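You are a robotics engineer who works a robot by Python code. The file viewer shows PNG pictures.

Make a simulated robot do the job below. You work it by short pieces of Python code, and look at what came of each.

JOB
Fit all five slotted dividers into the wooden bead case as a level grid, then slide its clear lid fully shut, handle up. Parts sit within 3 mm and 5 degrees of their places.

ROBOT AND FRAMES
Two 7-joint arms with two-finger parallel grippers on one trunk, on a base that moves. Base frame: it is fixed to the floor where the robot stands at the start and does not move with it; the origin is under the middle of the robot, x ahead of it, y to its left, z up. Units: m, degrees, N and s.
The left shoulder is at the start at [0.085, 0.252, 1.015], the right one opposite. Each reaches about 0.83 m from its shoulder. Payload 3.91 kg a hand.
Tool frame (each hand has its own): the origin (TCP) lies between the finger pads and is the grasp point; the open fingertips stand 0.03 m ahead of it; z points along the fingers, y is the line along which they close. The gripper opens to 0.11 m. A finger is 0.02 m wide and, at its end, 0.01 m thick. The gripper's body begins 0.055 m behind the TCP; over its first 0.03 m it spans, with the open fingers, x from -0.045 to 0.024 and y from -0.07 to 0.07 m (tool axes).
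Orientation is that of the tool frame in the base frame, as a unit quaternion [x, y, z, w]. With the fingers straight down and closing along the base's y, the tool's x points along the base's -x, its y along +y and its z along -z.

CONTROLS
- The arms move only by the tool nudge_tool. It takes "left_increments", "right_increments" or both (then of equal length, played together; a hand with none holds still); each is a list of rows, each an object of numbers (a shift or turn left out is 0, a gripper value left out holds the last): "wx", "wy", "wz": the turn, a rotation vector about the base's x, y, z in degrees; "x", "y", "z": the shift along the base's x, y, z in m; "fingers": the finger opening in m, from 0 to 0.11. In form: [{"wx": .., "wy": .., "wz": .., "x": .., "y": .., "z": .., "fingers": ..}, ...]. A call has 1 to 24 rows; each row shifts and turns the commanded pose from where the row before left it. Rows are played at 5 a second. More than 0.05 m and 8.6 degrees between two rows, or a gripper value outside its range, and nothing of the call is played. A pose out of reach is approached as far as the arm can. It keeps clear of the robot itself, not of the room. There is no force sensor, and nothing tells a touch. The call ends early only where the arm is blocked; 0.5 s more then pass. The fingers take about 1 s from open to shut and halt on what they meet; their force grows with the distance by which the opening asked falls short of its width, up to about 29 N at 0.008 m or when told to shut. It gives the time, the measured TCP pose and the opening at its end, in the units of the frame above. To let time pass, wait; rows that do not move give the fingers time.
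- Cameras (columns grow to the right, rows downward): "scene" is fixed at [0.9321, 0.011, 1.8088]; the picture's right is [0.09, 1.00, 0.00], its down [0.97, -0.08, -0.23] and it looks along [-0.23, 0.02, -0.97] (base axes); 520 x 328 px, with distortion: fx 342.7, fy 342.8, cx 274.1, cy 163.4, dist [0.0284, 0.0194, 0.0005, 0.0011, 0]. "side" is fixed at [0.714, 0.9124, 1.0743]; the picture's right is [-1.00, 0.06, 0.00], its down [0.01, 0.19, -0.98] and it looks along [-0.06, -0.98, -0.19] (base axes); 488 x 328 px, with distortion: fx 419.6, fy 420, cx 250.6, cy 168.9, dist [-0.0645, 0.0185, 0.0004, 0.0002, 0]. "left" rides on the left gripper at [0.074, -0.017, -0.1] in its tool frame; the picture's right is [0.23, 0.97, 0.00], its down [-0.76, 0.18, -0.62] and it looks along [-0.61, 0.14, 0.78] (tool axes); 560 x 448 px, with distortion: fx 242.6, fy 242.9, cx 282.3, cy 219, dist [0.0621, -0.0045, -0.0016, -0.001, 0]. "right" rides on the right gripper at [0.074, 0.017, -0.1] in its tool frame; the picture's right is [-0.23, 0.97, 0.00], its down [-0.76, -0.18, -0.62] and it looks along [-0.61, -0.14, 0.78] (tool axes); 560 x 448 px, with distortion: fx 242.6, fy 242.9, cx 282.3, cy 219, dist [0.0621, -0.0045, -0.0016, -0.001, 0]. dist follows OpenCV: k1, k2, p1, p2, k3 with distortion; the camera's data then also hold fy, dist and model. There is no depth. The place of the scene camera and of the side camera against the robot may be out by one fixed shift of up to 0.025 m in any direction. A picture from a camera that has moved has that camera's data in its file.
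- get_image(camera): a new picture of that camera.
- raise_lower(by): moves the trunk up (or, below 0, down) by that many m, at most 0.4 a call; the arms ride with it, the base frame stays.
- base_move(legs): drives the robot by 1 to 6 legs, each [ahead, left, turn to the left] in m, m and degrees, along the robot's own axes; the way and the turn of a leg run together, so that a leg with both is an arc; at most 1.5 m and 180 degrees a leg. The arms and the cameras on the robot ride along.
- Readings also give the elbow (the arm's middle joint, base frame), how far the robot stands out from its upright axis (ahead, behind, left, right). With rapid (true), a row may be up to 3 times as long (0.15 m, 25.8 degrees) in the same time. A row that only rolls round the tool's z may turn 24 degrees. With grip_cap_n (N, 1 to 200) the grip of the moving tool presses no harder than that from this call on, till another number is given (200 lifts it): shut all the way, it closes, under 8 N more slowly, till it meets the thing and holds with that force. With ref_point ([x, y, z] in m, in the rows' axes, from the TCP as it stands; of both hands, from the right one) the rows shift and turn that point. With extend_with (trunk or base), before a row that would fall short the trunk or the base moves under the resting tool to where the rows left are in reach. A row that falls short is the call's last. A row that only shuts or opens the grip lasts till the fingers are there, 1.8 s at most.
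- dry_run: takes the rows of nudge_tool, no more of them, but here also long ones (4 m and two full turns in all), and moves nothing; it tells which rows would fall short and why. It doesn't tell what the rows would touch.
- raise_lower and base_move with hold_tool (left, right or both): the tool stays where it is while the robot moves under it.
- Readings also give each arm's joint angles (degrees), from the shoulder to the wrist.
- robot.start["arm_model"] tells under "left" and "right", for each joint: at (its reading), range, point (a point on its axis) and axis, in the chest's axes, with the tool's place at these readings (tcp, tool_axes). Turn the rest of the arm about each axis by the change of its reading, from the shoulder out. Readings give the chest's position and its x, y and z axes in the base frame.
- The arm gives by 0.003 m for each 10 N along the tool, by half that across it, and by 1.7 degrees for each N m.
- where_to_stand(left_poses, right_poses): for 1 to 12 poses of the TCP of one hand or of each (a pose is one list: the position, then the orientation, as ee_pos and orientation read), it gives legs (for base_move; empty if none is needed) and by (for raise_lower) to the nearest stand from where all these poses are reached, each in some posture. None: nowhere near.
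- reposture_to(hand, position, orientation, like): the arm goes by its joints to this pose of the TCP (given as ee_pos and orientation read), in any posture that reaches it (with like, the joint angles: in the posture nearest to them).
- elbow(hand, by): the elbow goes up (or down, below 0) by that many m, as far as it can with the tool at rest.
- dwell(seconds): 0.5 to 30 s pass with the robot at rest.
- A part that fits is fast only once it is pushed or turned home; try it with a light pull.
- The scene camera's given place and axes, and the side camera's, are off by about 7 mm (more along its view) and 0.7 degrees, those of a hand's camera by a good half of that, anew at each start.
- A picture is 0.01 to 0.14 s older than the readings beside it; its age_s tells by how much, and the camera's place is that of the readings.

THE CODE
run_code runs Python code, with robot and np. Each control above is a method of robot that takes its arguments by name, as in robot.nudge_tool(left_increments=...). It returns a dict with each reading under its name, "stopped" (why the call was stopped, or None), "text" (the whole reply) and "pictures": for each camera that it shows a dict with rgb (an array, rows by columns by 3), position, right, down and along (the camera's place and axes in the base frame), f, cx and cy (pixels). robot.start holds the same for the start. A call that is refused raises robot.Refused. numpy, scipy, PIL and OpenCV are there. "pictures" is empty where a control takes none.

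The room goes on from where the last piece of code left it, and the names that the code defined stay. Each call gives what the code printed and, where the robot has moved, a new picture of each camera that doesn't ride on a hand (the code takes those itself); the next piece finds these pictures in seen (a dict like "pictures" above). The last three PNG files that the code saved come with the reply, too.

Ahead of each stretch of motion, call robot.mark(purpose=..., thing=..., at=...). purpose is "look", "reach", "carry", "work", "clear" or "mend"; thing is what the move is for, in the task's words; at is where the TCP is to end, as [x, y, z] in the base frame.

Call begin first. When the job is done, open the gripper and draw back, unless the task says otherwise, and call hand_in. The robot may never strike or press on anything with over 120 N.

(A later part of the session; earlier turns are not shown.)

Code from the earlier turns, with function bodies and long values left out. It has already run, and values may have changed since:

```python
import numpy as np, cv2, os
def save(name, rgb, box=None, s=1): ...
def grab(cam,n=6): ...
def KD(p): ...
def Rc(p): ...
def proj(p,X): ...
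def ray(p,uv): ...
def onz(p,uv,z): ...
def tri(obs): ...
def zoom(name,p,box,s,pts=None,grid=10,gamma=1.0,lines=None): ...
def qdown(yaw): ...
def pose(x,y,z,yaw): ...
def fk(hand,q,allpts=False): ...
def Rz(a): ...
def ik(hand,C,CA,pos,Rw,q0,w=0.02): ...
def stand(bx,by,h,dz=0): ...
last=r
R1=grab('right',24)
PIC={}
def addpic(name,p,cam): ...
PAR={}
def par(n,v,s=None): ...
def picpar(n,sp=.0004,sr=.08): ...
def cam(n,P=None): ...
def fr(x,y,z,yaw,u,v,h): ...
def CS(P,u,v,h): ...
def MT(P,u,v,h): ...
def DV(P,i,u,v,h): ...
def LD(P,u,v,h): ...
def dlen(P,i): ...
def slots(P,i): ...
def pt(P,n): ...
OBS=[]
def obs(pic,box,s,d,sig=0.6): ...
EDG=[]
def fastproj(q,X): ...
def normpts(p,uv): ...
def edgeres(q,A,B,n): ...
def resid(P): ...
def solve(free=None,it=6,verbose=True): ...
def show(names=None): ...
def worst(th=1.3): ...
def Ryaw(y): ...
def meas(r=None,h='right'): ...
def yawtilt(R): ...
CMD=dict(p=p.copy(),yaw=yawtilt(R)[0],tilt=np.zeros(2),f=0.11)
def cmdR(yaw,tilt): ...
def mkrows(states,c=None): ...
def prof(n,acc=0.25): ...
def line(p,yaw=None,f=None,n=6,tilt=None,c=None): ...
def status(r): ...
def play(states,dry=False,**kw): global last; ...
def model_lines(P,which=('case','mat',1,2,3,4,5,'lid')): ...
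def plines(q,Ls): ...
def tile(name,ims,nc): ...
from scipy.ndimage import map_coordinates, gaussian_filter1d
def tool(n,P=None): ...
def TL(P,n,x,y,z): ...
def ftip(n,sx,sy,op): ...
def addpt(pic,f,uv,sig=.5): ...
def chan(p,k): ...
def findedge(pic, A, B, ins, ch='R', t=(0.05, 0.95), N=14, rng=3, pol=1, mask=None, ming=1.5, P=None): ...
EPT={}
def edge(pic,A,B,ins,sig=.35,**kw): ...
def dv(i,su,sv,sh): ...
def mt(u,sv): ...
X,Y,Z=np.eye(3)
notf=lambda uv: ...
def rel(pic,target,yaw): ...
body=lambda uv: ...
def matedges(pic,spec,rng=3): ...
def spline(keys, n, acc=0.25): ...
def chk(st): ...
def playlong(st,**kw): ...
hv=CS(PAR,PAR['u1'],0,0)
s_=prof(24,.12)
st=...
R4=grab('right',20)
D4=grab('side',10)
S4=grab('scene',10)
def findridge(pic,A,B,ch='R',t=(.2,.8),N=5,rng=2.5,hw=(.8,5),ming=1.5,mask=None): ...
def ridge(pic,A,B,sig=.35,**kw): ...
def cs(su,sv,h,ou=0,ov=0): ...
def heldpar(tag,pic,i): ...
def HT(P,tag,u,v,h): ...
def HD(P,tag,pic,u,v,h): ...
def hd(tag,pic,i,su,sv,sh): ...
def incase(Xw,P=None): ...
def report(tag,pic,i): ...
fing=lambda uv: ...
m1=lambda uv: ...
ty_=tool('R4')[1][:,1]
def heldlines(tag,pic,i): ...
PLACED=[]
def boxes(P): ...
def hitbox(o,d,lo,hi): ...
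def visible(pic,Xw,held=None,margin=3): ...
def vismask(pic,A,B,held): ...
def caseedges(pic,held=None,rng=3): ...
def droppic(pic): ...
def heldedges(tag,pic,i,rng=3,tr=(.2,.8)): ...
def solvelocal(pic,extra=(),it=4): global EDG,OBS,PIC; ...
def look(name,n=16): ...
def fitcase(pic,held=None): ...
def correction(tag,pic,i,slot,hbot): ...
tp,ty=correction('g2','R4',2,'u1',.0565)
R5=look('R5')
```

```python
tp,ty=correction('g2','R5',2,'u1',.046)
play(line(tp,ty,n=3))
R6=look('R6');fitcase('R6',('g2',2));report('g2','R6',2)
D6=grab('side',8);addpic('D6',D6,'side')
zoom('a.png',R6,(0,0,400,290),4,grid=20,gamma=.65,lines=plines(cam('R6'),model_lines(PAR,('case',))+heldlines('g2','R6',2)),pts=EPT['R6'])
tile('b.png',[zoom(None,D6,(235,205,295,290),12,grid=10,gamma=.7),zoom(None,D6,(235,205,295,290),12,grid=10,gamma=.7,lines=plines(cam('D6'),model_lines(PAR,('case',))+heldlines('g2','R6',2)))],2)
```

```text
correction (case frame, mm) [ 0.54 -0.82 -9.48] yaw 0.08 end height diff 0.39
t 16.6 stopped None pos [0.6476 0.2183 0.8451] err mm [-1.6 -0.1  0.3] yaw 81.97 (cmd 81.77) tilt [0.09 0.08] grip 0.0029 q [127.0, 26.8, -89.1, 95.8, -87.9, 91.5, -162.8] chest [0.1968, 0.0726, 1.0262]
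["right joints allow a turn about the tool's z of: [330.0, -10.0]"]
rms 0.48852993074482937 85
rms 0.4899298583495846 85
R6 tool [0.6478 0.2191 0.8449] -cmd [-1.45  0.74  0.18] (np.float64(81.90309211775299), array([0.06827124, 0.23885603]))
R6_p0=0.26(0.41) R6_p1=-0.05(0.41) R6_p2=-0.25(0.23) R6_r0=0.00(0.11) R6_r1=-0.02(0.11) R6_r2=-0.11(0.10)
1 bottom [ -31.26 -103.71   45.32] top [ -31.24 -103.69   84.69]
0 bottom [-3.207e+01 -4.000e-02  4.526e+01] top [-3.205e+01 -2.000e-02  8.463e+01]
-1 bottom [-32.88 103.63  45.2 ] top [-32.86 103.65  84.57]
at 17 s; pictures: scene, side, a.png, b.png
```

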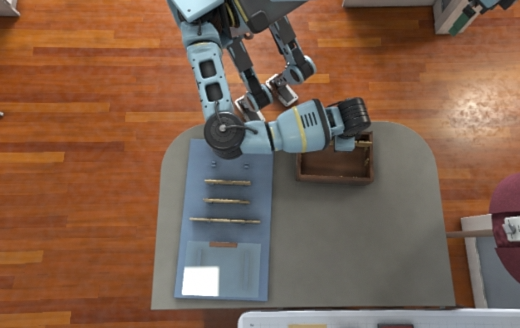

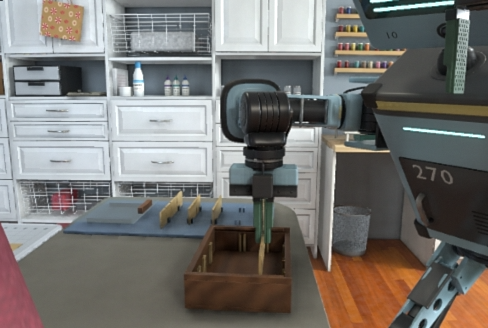

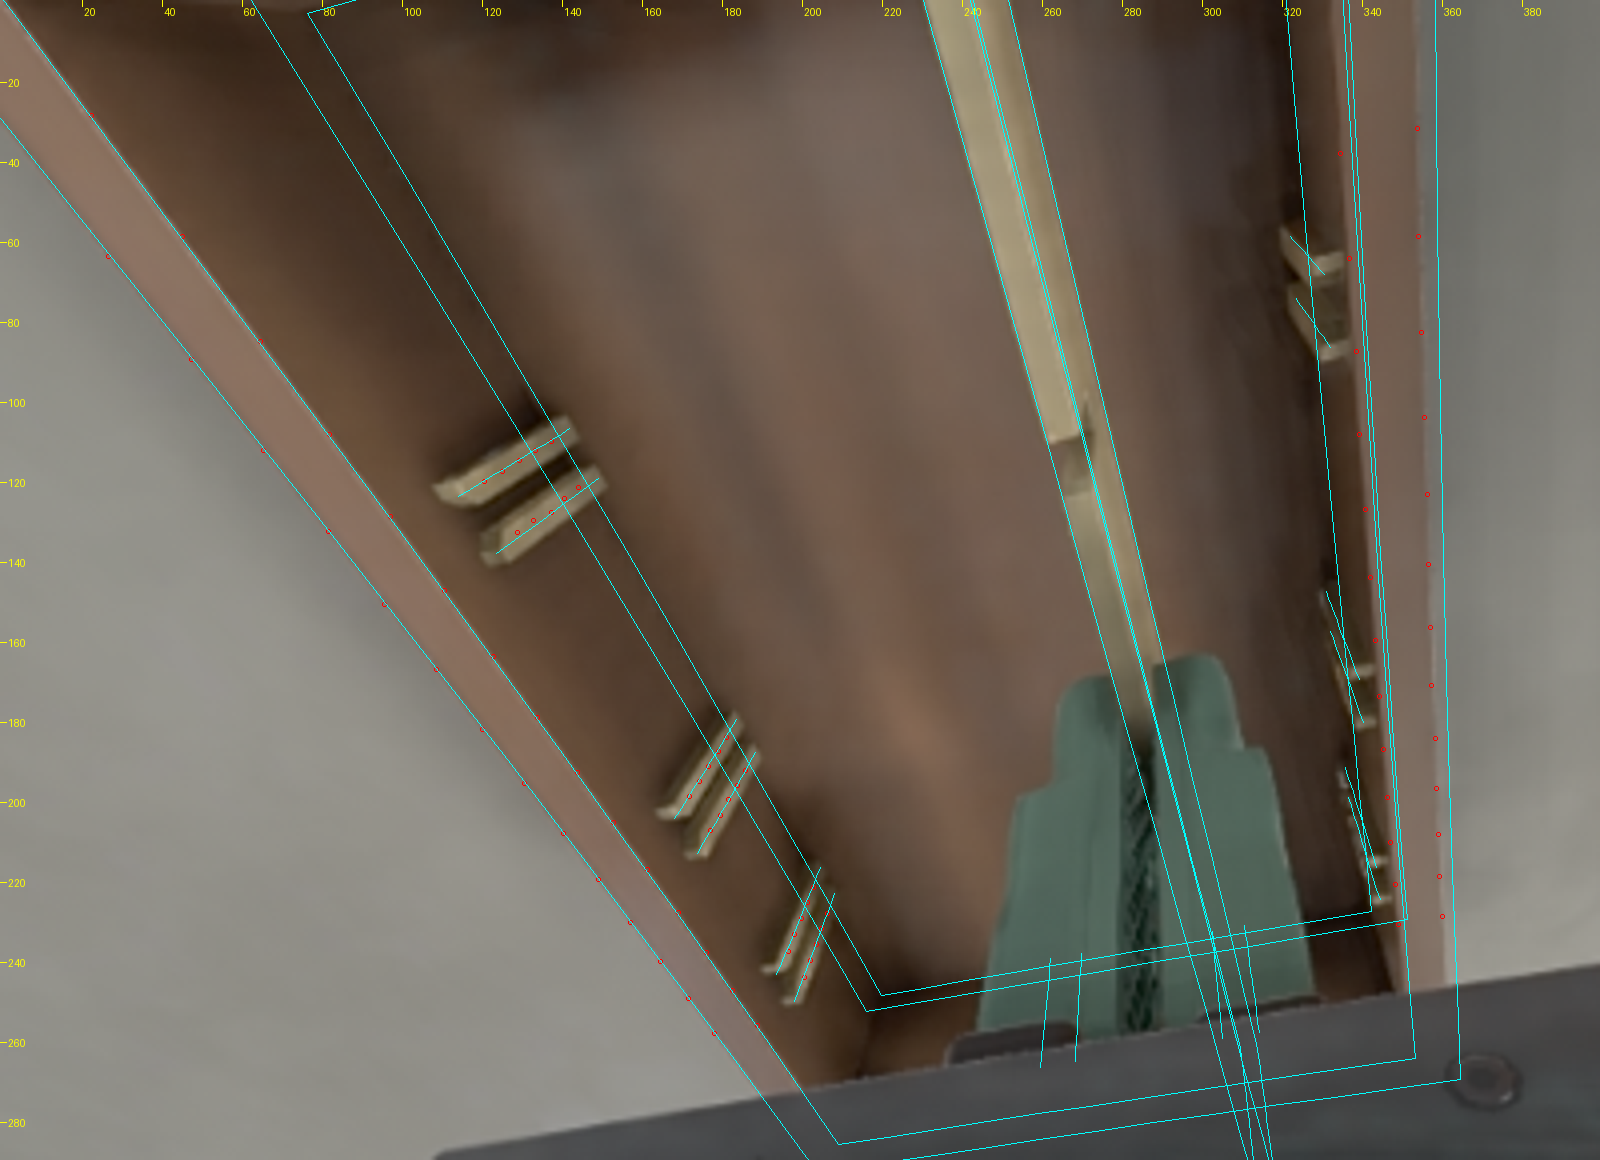

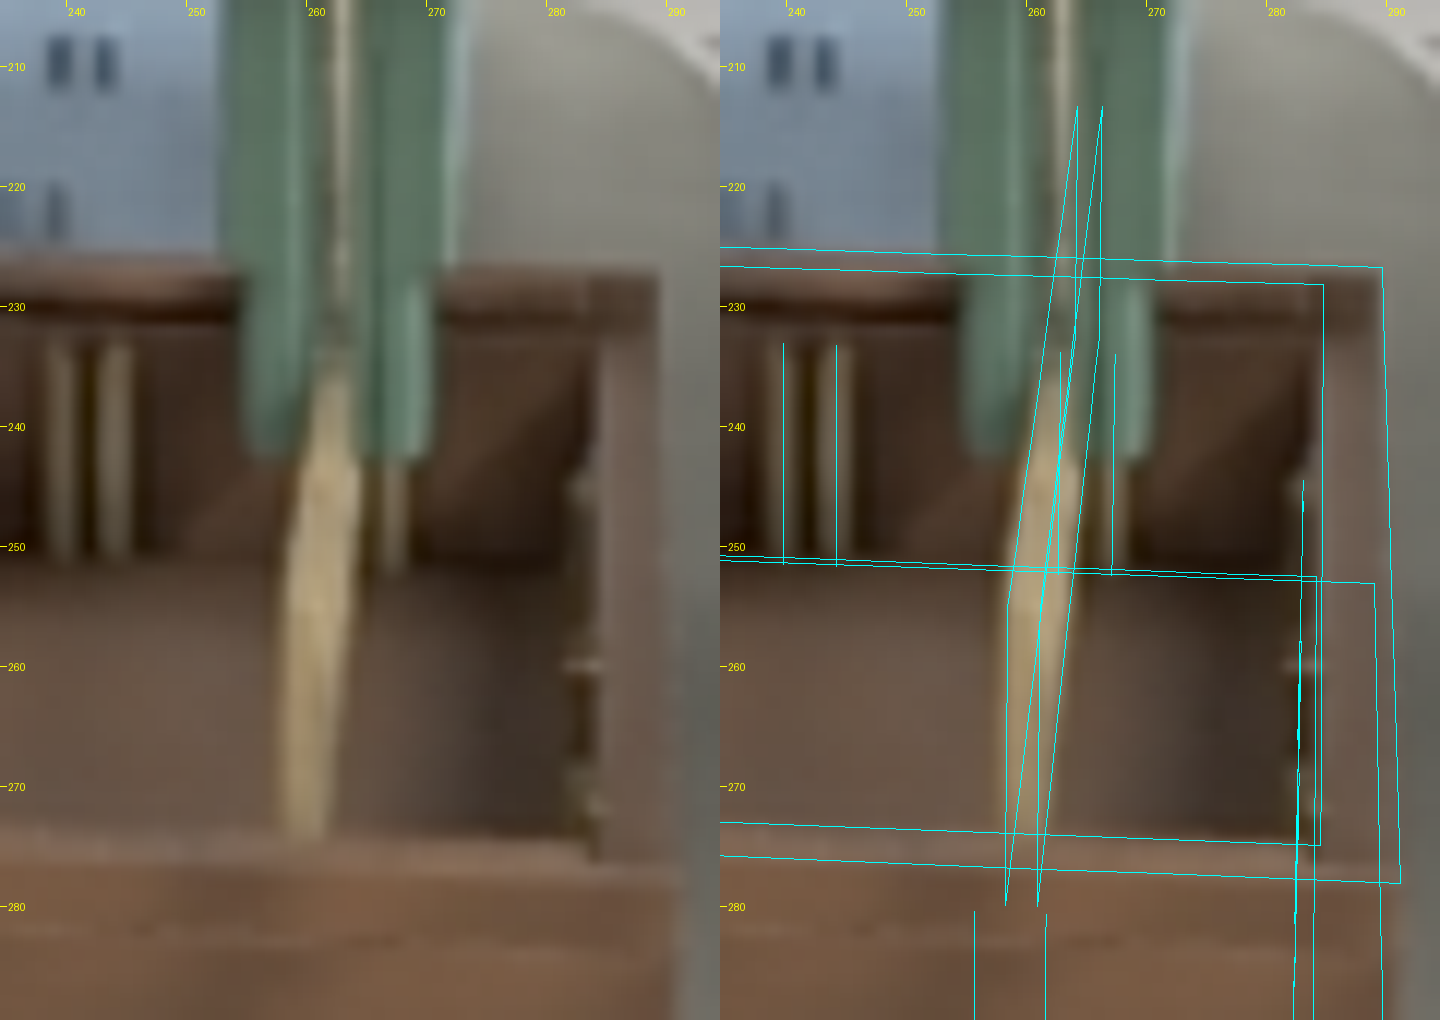

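```python
tp,ty=correction('g2','R6',2,'u1',.036)
ty=CMD['yaw']+(ty-CMD['yaw'])*.8
z0=CMD['p'][2];T0=np.zeros(2)
st=[(np.r_[tp[:2],z0+(tp[2]-z0)*s],ty,T0,None) for s in(.02,.1,.3,.6,.85,1)]
play(st)
R7=look('R7');fitcase('R7',('g2',2));report('g2','R7',2)
D7=grab('side',8);addpic('D7',D7,'side')
zoom('a.png',R7,(0,0,400,290),4,grid=20,gamma=.65,lines=plines(cam('R7'),model_lines(PAR,('case',))+heldlines('g2','R7',2)),pts=EPT['R7'])
tile('b.png',[zoom(None,D7,(235,205,295,290),12,grid=10,gamma=.7),zoom(None,D7,(235,205,295,290),12,grid=10,gamma=.7,lines=plines(cam('D7'),model_lines(PAR,('case',))+heldlines('g2','R7',2)))],2)
```

```text
correction (case frame, mm) [ 0.59  0.04 -9.26] yaw -0.45 end height diff 0.12
t 18.2 stopped None pos [0.6495 0.2182 0.8365] err mm [-0.3 -0.1  1. ] yaw 81.56 (cmd 81.41) tilt [0.02 0.32] grip 0.0029 q [126.2, 26.9, -89.5, 95.6, -88.5, 90.8, -162.7] chest [0.1964, 0.0726, 1.0263]
["right joints allow a turn about the tool's z of: [330.0, -10.0]"]
rms 0.4659190987897428 81
rms 0.5148369249475565 81
R7 tool [0.6485 0.2194 0.8367] -cmd [-1.35  1.06  1.25] (np.float64(81.5087324985304), array([0.10826247, 0.31548703]))
R7_p0=0.02(0.40) R7_p1=-0.73(0.39) R7_p2=0.24(0.22) R7_r0=-0.04(0.11) R7_r1=-0.06(0.11) R7_r2=-0.10(0.10)
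1 bottom [ -31.42 -103.31   37.08] top [ -31.34 -103.3    76.45]
0 bottom [-31.52   0.37  37.07] top [-31.44   0.37  76.43]
-1 bottom [-31.61 104.04  37.06] top [-31.54 104.05  76.42]
at 18 s; pictures: scene, side, a.png, b.png
```

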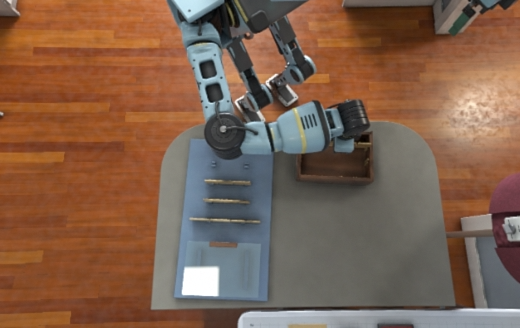

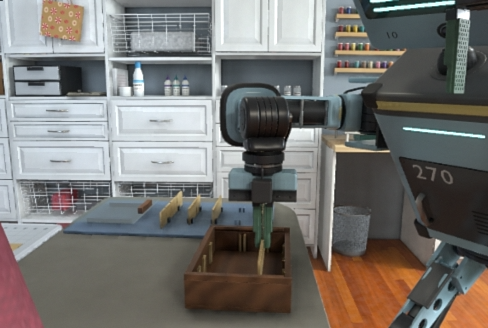

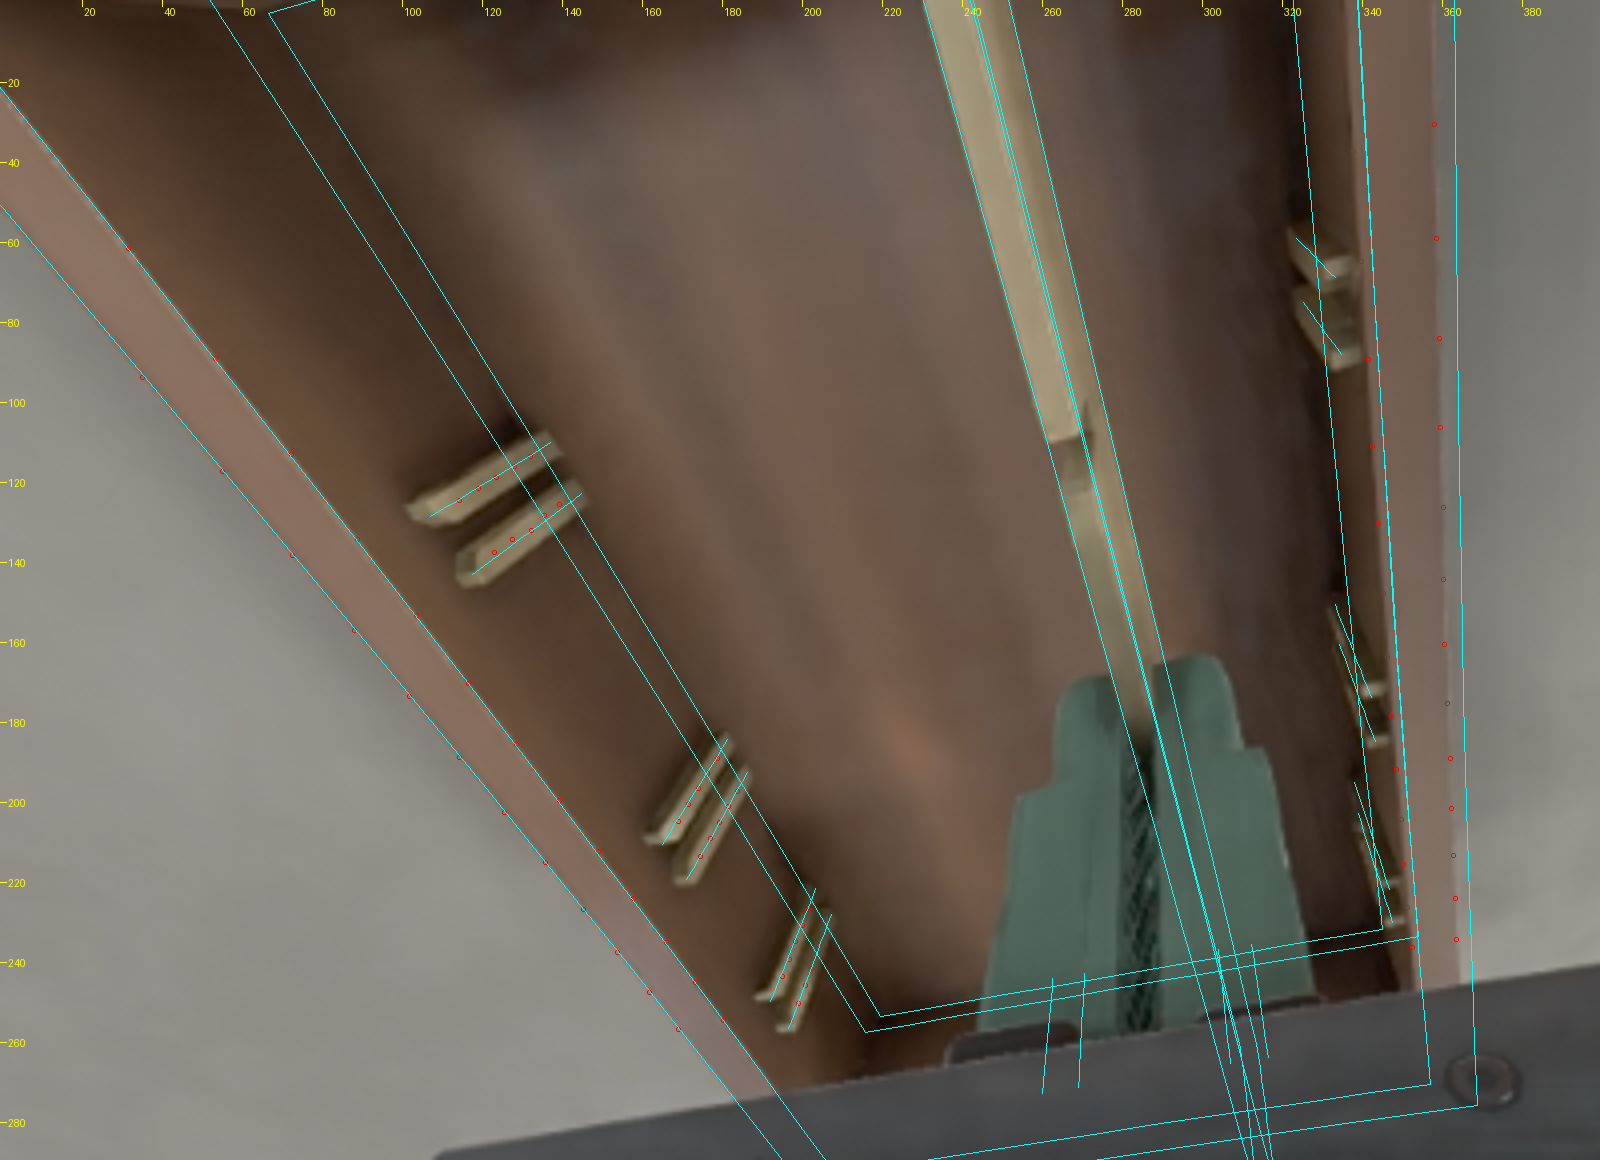

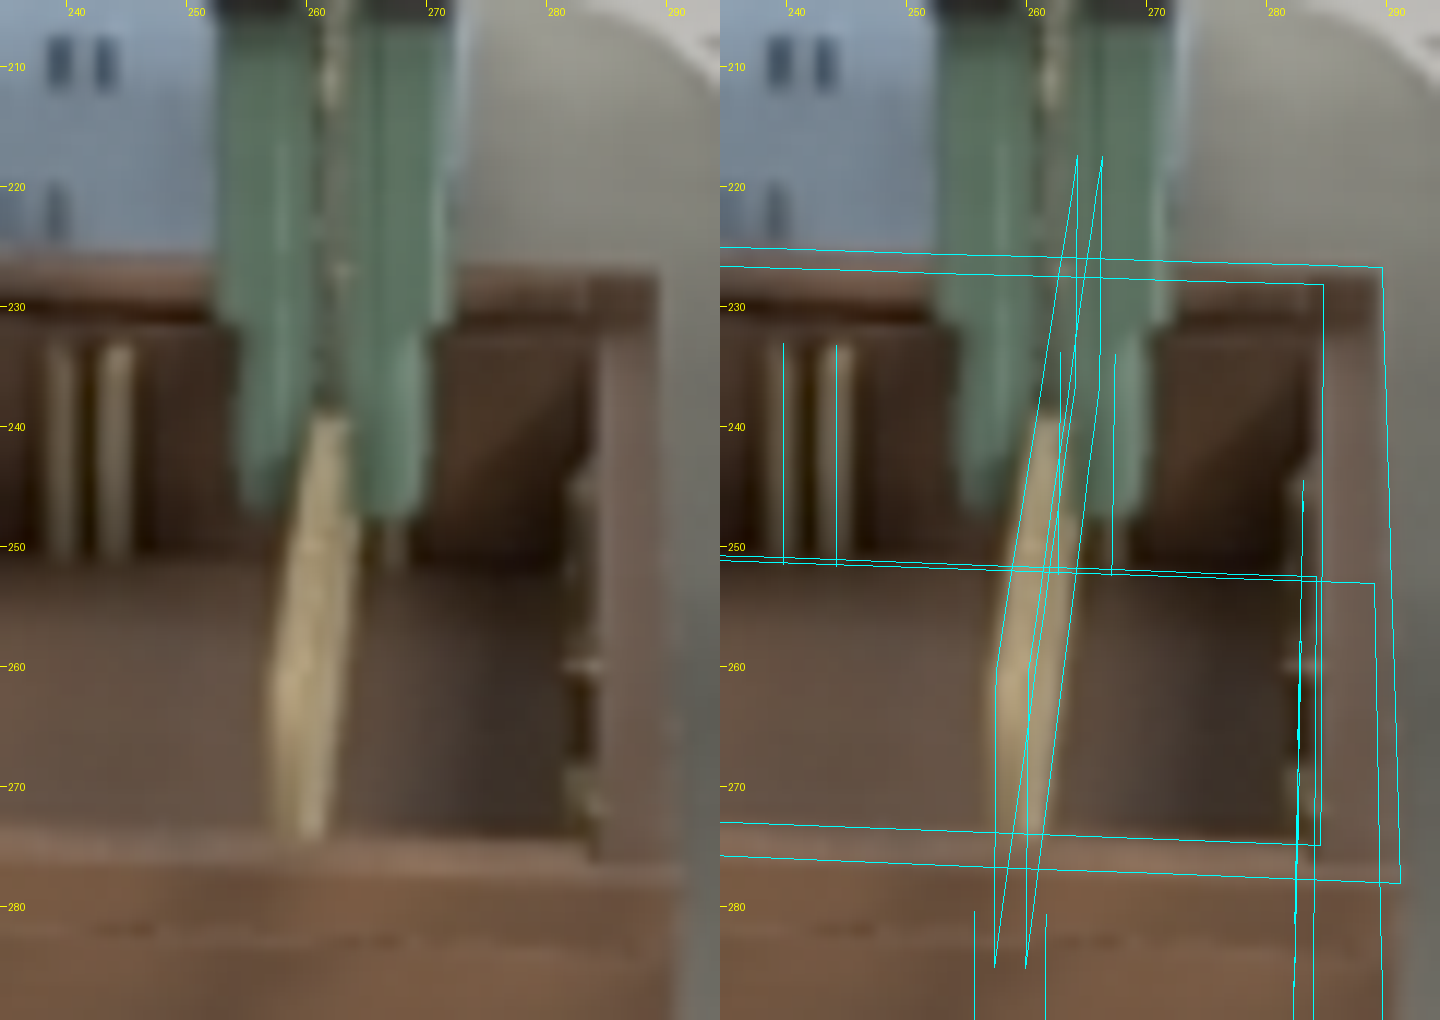

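```python
tp,ty=correction('g2','R7',2,'u1',PAR['zf']-.002)
play(line(np.r_[CMD['p'][:2],tp[2]],n=7))
R8=look('R8');fitcase('R8',('g2',2));report('g2','R8',2)
D8=grab('side',8);addpic('D8',D8,'side')
zoom('a.png',R8,(0,0,400,290),4,grid=20,gamma=.65,lines=plines(cam('R8'),model_lines(PAR,('case',))+heldlines('g2','R8',2)),pts=EPT['R8'])
tile('b.png',[zoom(None,D8,(235,205,295,290),12,grid=10,gamma=.7),zoom(None,D8,(235,205,295,290),12,grid=10,gamma=.7,lines=plines(cam('D8'),model_lines(PAR,('case',))+heldlines('g2','R8',2)))],2)
```

```text
correction (case frame, mm) [ 3.000e-02 -3.700e-01 -3.429e+01] yaw -0.05 end height diff 0.02
t 19.7 stopped None pos [0.6494 0.2187 0.8053] err mm [-0.4  0.4  4.1] yaw 81.56 (cmd 81.41) tilt [-0.06  0.25] grip 0.0029 q [123.4, 26.8, -90.9, 95.5, -91.4, 88.4, -162.7] chest [0.1961, 0.072, 1.0255]
["right joints allow a turn about the tool's z of: [330.0, -10.0]"]
rms 0.4616566555165318 60
rms 0.44408836685620656 63
R8 tool [0.6483 0.219  0.8063] -cmd [-1.55  0.66  5.11] (np.float64(81.51409680535025), array([0.01924023, 0.3444066 ]))
R8_p0=0.55(0.34) R8_p1=-0.54(0.35) R8_p2=-0.24(0.19) R8_r0=-0.05(0.11) R8_r1=-0.15(0.11) R8_r2=-0.06(0.10)
1 bottom [ -31.56 -103.82    6.82] top [ -31.48 -103.75   46.18]
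0 bottom [-31.67  -0.14   6.64] top [-31.58  -0.07  46.  ]
-1 bottom [-31.78 103.53   6.46] top [-31.69 103.6   45.83]
at 20 s; pictures: scene, side, a.png, b.png
```

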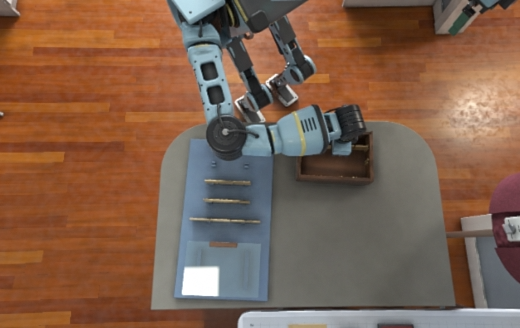

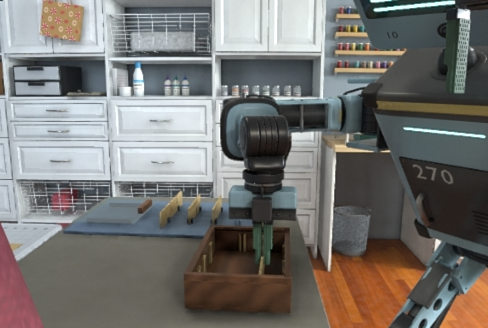

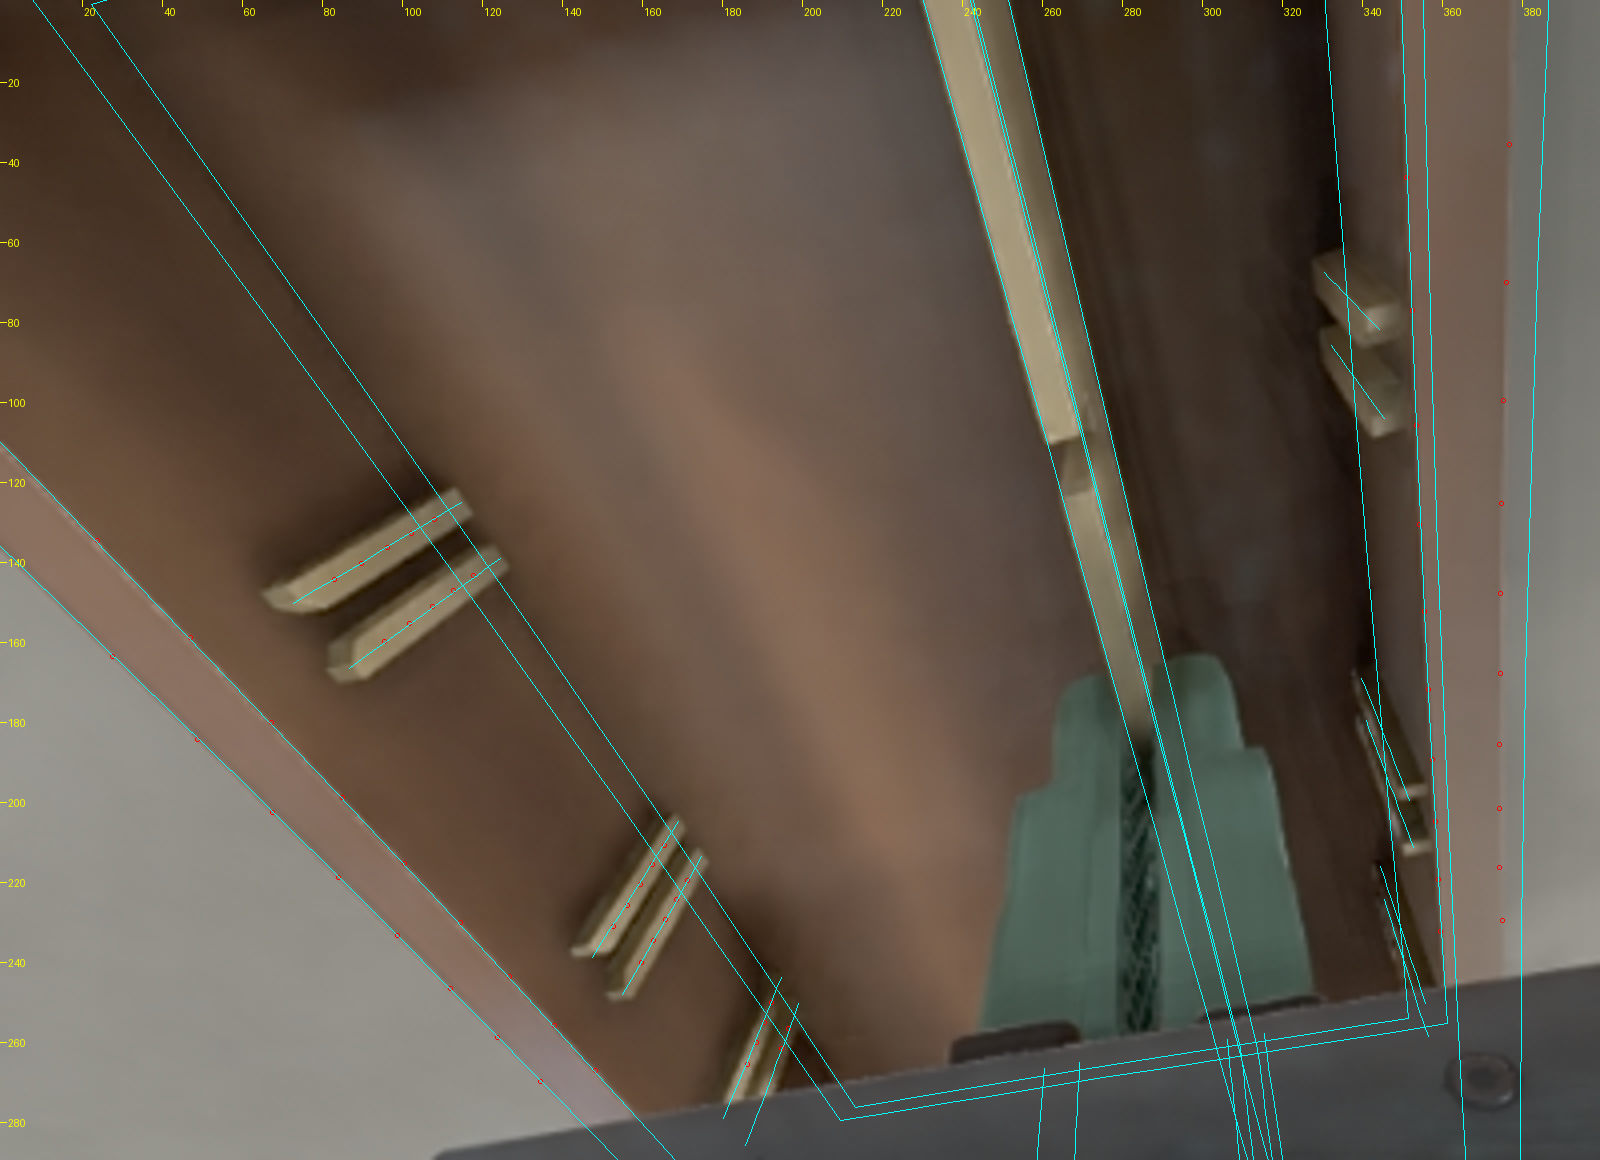

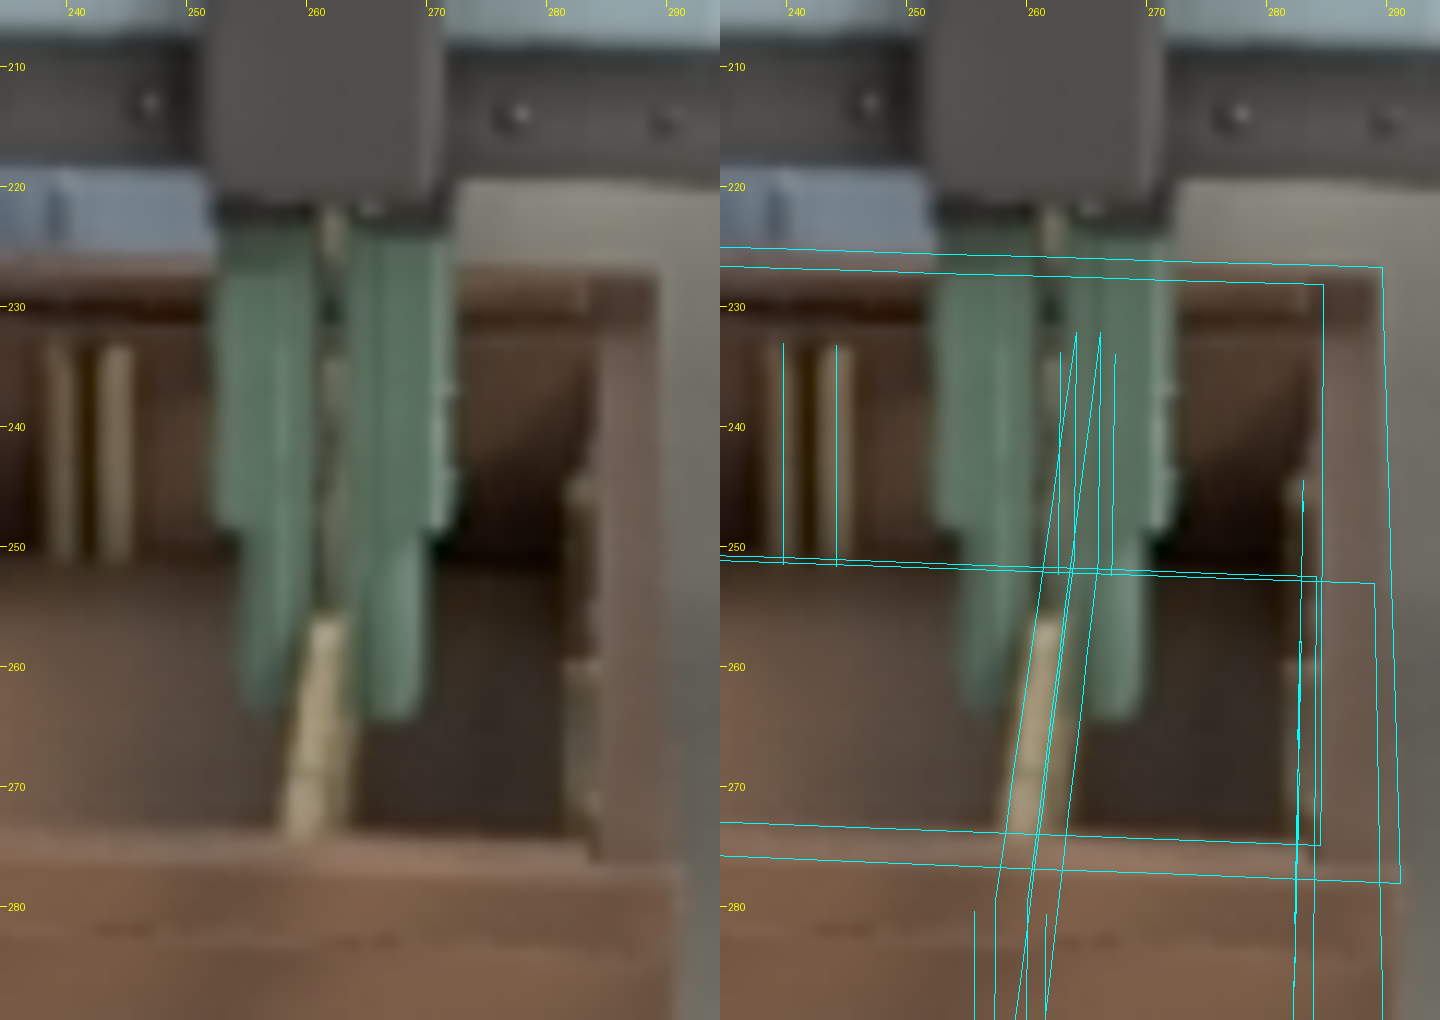

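```python
def release(f=.02,relax=.003,top=.858):
    p=CMD['p']+[0,0,relax]
    return [(p,CMD['yaw'],CMD['tilt'].copy(),None),(p,CMD['yaw'],CMD['tilt'].copy(),f)]+line(np.r_[p[:2],top],n=4,c=dict(CMD,p=p))
robot.mark(purpose='clear',thing='long slotted divider',at=[round(CMD['p'][0],3),round(CMD['p'][1],3),0.858])
play(release())
PLACED.append('u1')
R9=look('R9');D9=grab('side',8);addpic('D9',D9,'side')
fitcase('R9')
zoom('a.png',R9,(0,0,400,290),4,grid=20,gamma=.65)
zoom('b.png',D9,(175,200,310,320),9,grid=10,gamma=.7)
```

```text
t 21.6 stopped None pos [0.6488 0.2191 0.8588] err mm [-1.   0.8  0.8] yaw 81.56 (cmd 81.41) tilt [-0.06  0.25] grip 0.0199 q [127.6, 26.6, -87.7, 95.2, -87.2, 93.2, -162.7] chest [0.1964, 0.0715, 1.0247]
["right joints allow a turn about the tool's z of: [330.0, -10.0]"]
rms 0.48732629324566124 88
rms 0.5263390969527832 87
R9 tool [0.6491 0.2197 0.8582] -cmd [-0.69  1.4   0.19] (np.float64(81.48435843009484), array([0.16655777, 0.21217582]))
R9_p0=0.31(0.43) R9_p1=-0.56(0.43) R9_p2=0.09(0.25) R9_r0=-0.03(0.11) R9_r1=-0.04(0.11) R9_r2=-0.13(0.10)
at 22 s; pictures: scene, side, a.png, b.png
```

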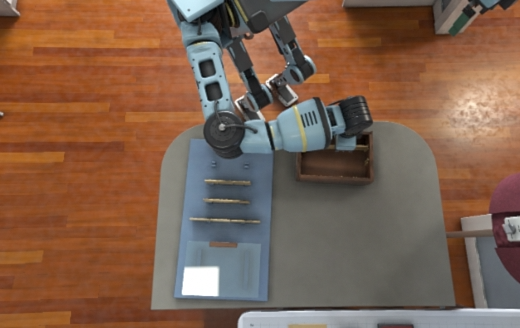

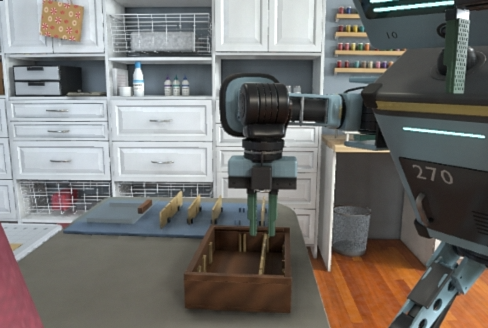

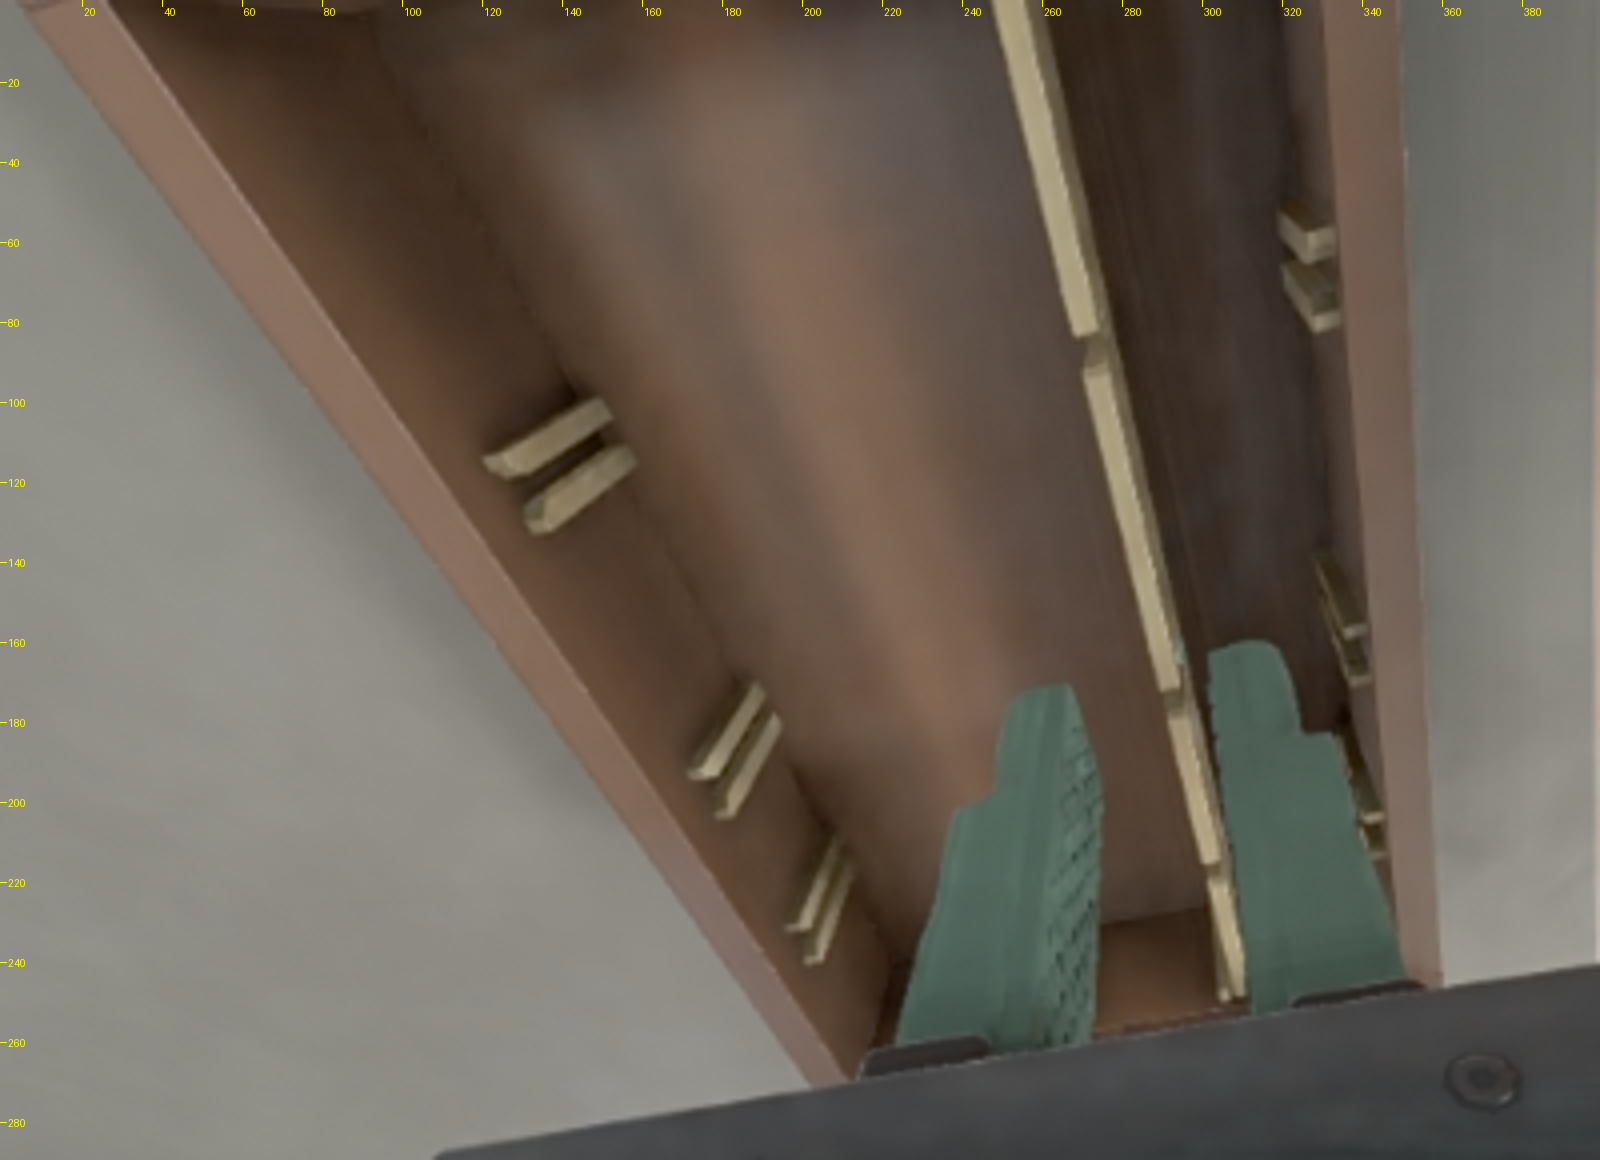

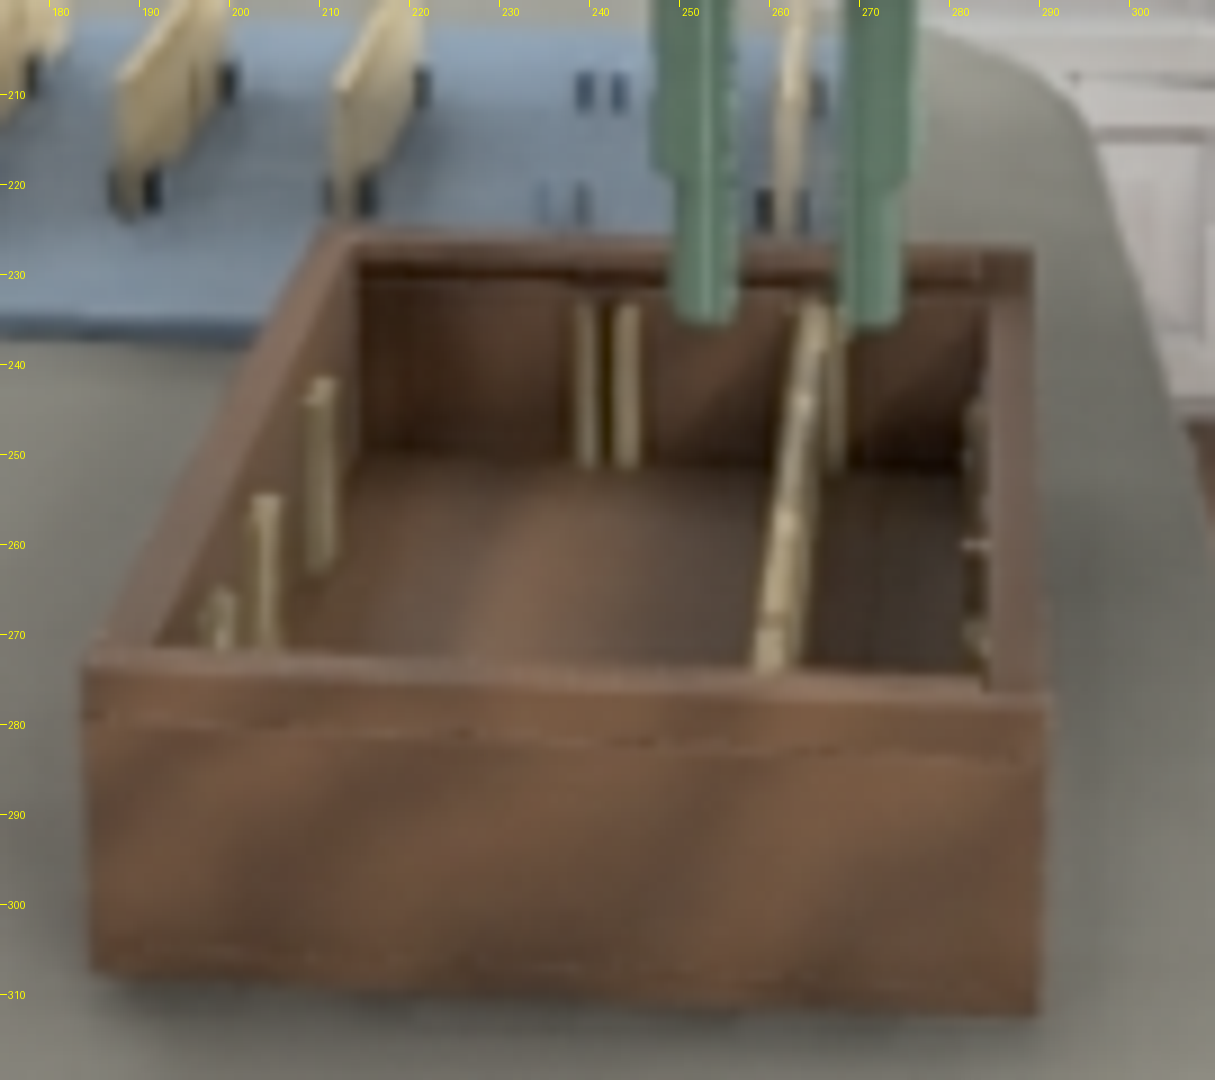

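```python
def swing(p,yaw,f=None,n=None,arc=.008,acc=.15):
    p=np.array(p,float);dy=abs(yaw-CMD['yaw']);dist=np.linalg.norm(p-CMD['p'])
    if n is None: n=int(min(24,np.ceil(max(dy/8.4,dist/.04)/(1-acc))))
    if dy/n/(1-acc)>8.55: acc=max(.02,1-dy/n/8.52)
    return [(CMD['p']+(p-CMD['p'])*s+[0,0,arc*np.sin(np.pi*s)],CMD['yaw']+(yaw-CMD['yaw'])*s,CMD['tilt'].copy(),None if f is None else f) for s in prof(n,acc)]
g=DV(PAR,5,0,0,PAR['Hd']+.011);hov=g+[0.0005,-0.001,.04]
st=swing(hov,PAR['myaw']-90.2,f=.028,arc=.015);chk(st);play(st,dry=True)
robot.mark(purpose='reach',thing='second long slotted divider',at=g.round(3).tolist())
play(st)
R10=look('R10')
zoom('a.png',R10,(0,0,560,290),3,grid=20,gamma=.8,lines=plines(cam('R10'),model_lines(PAR,('mat','lid',1,3,4,5))))
zoom('b.png',R10,(0,0,560,290),3,grid=20,gamma=.8)
```

```text
24 max step 0.0194 max turn 8.52
every row is in reach
t 26.8 stopped None pos [ 0.8448 -0.1349  0.845 ] err mm [-1.   1.6  1. ] yaw -97.95 (cmd -98.03) tilt [0.09 0.08] grip 0.0281 q [126.5, 70.9, -89.2, 86.2, -89.5, 92.5, -36.6] chest [0.1961, 0.0715, 1.0285]
["right joints allow a turn about the tool's z of: [200.0, -130.0]"]
at 27 s; pictures: scene, side, a.png, b.png
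```

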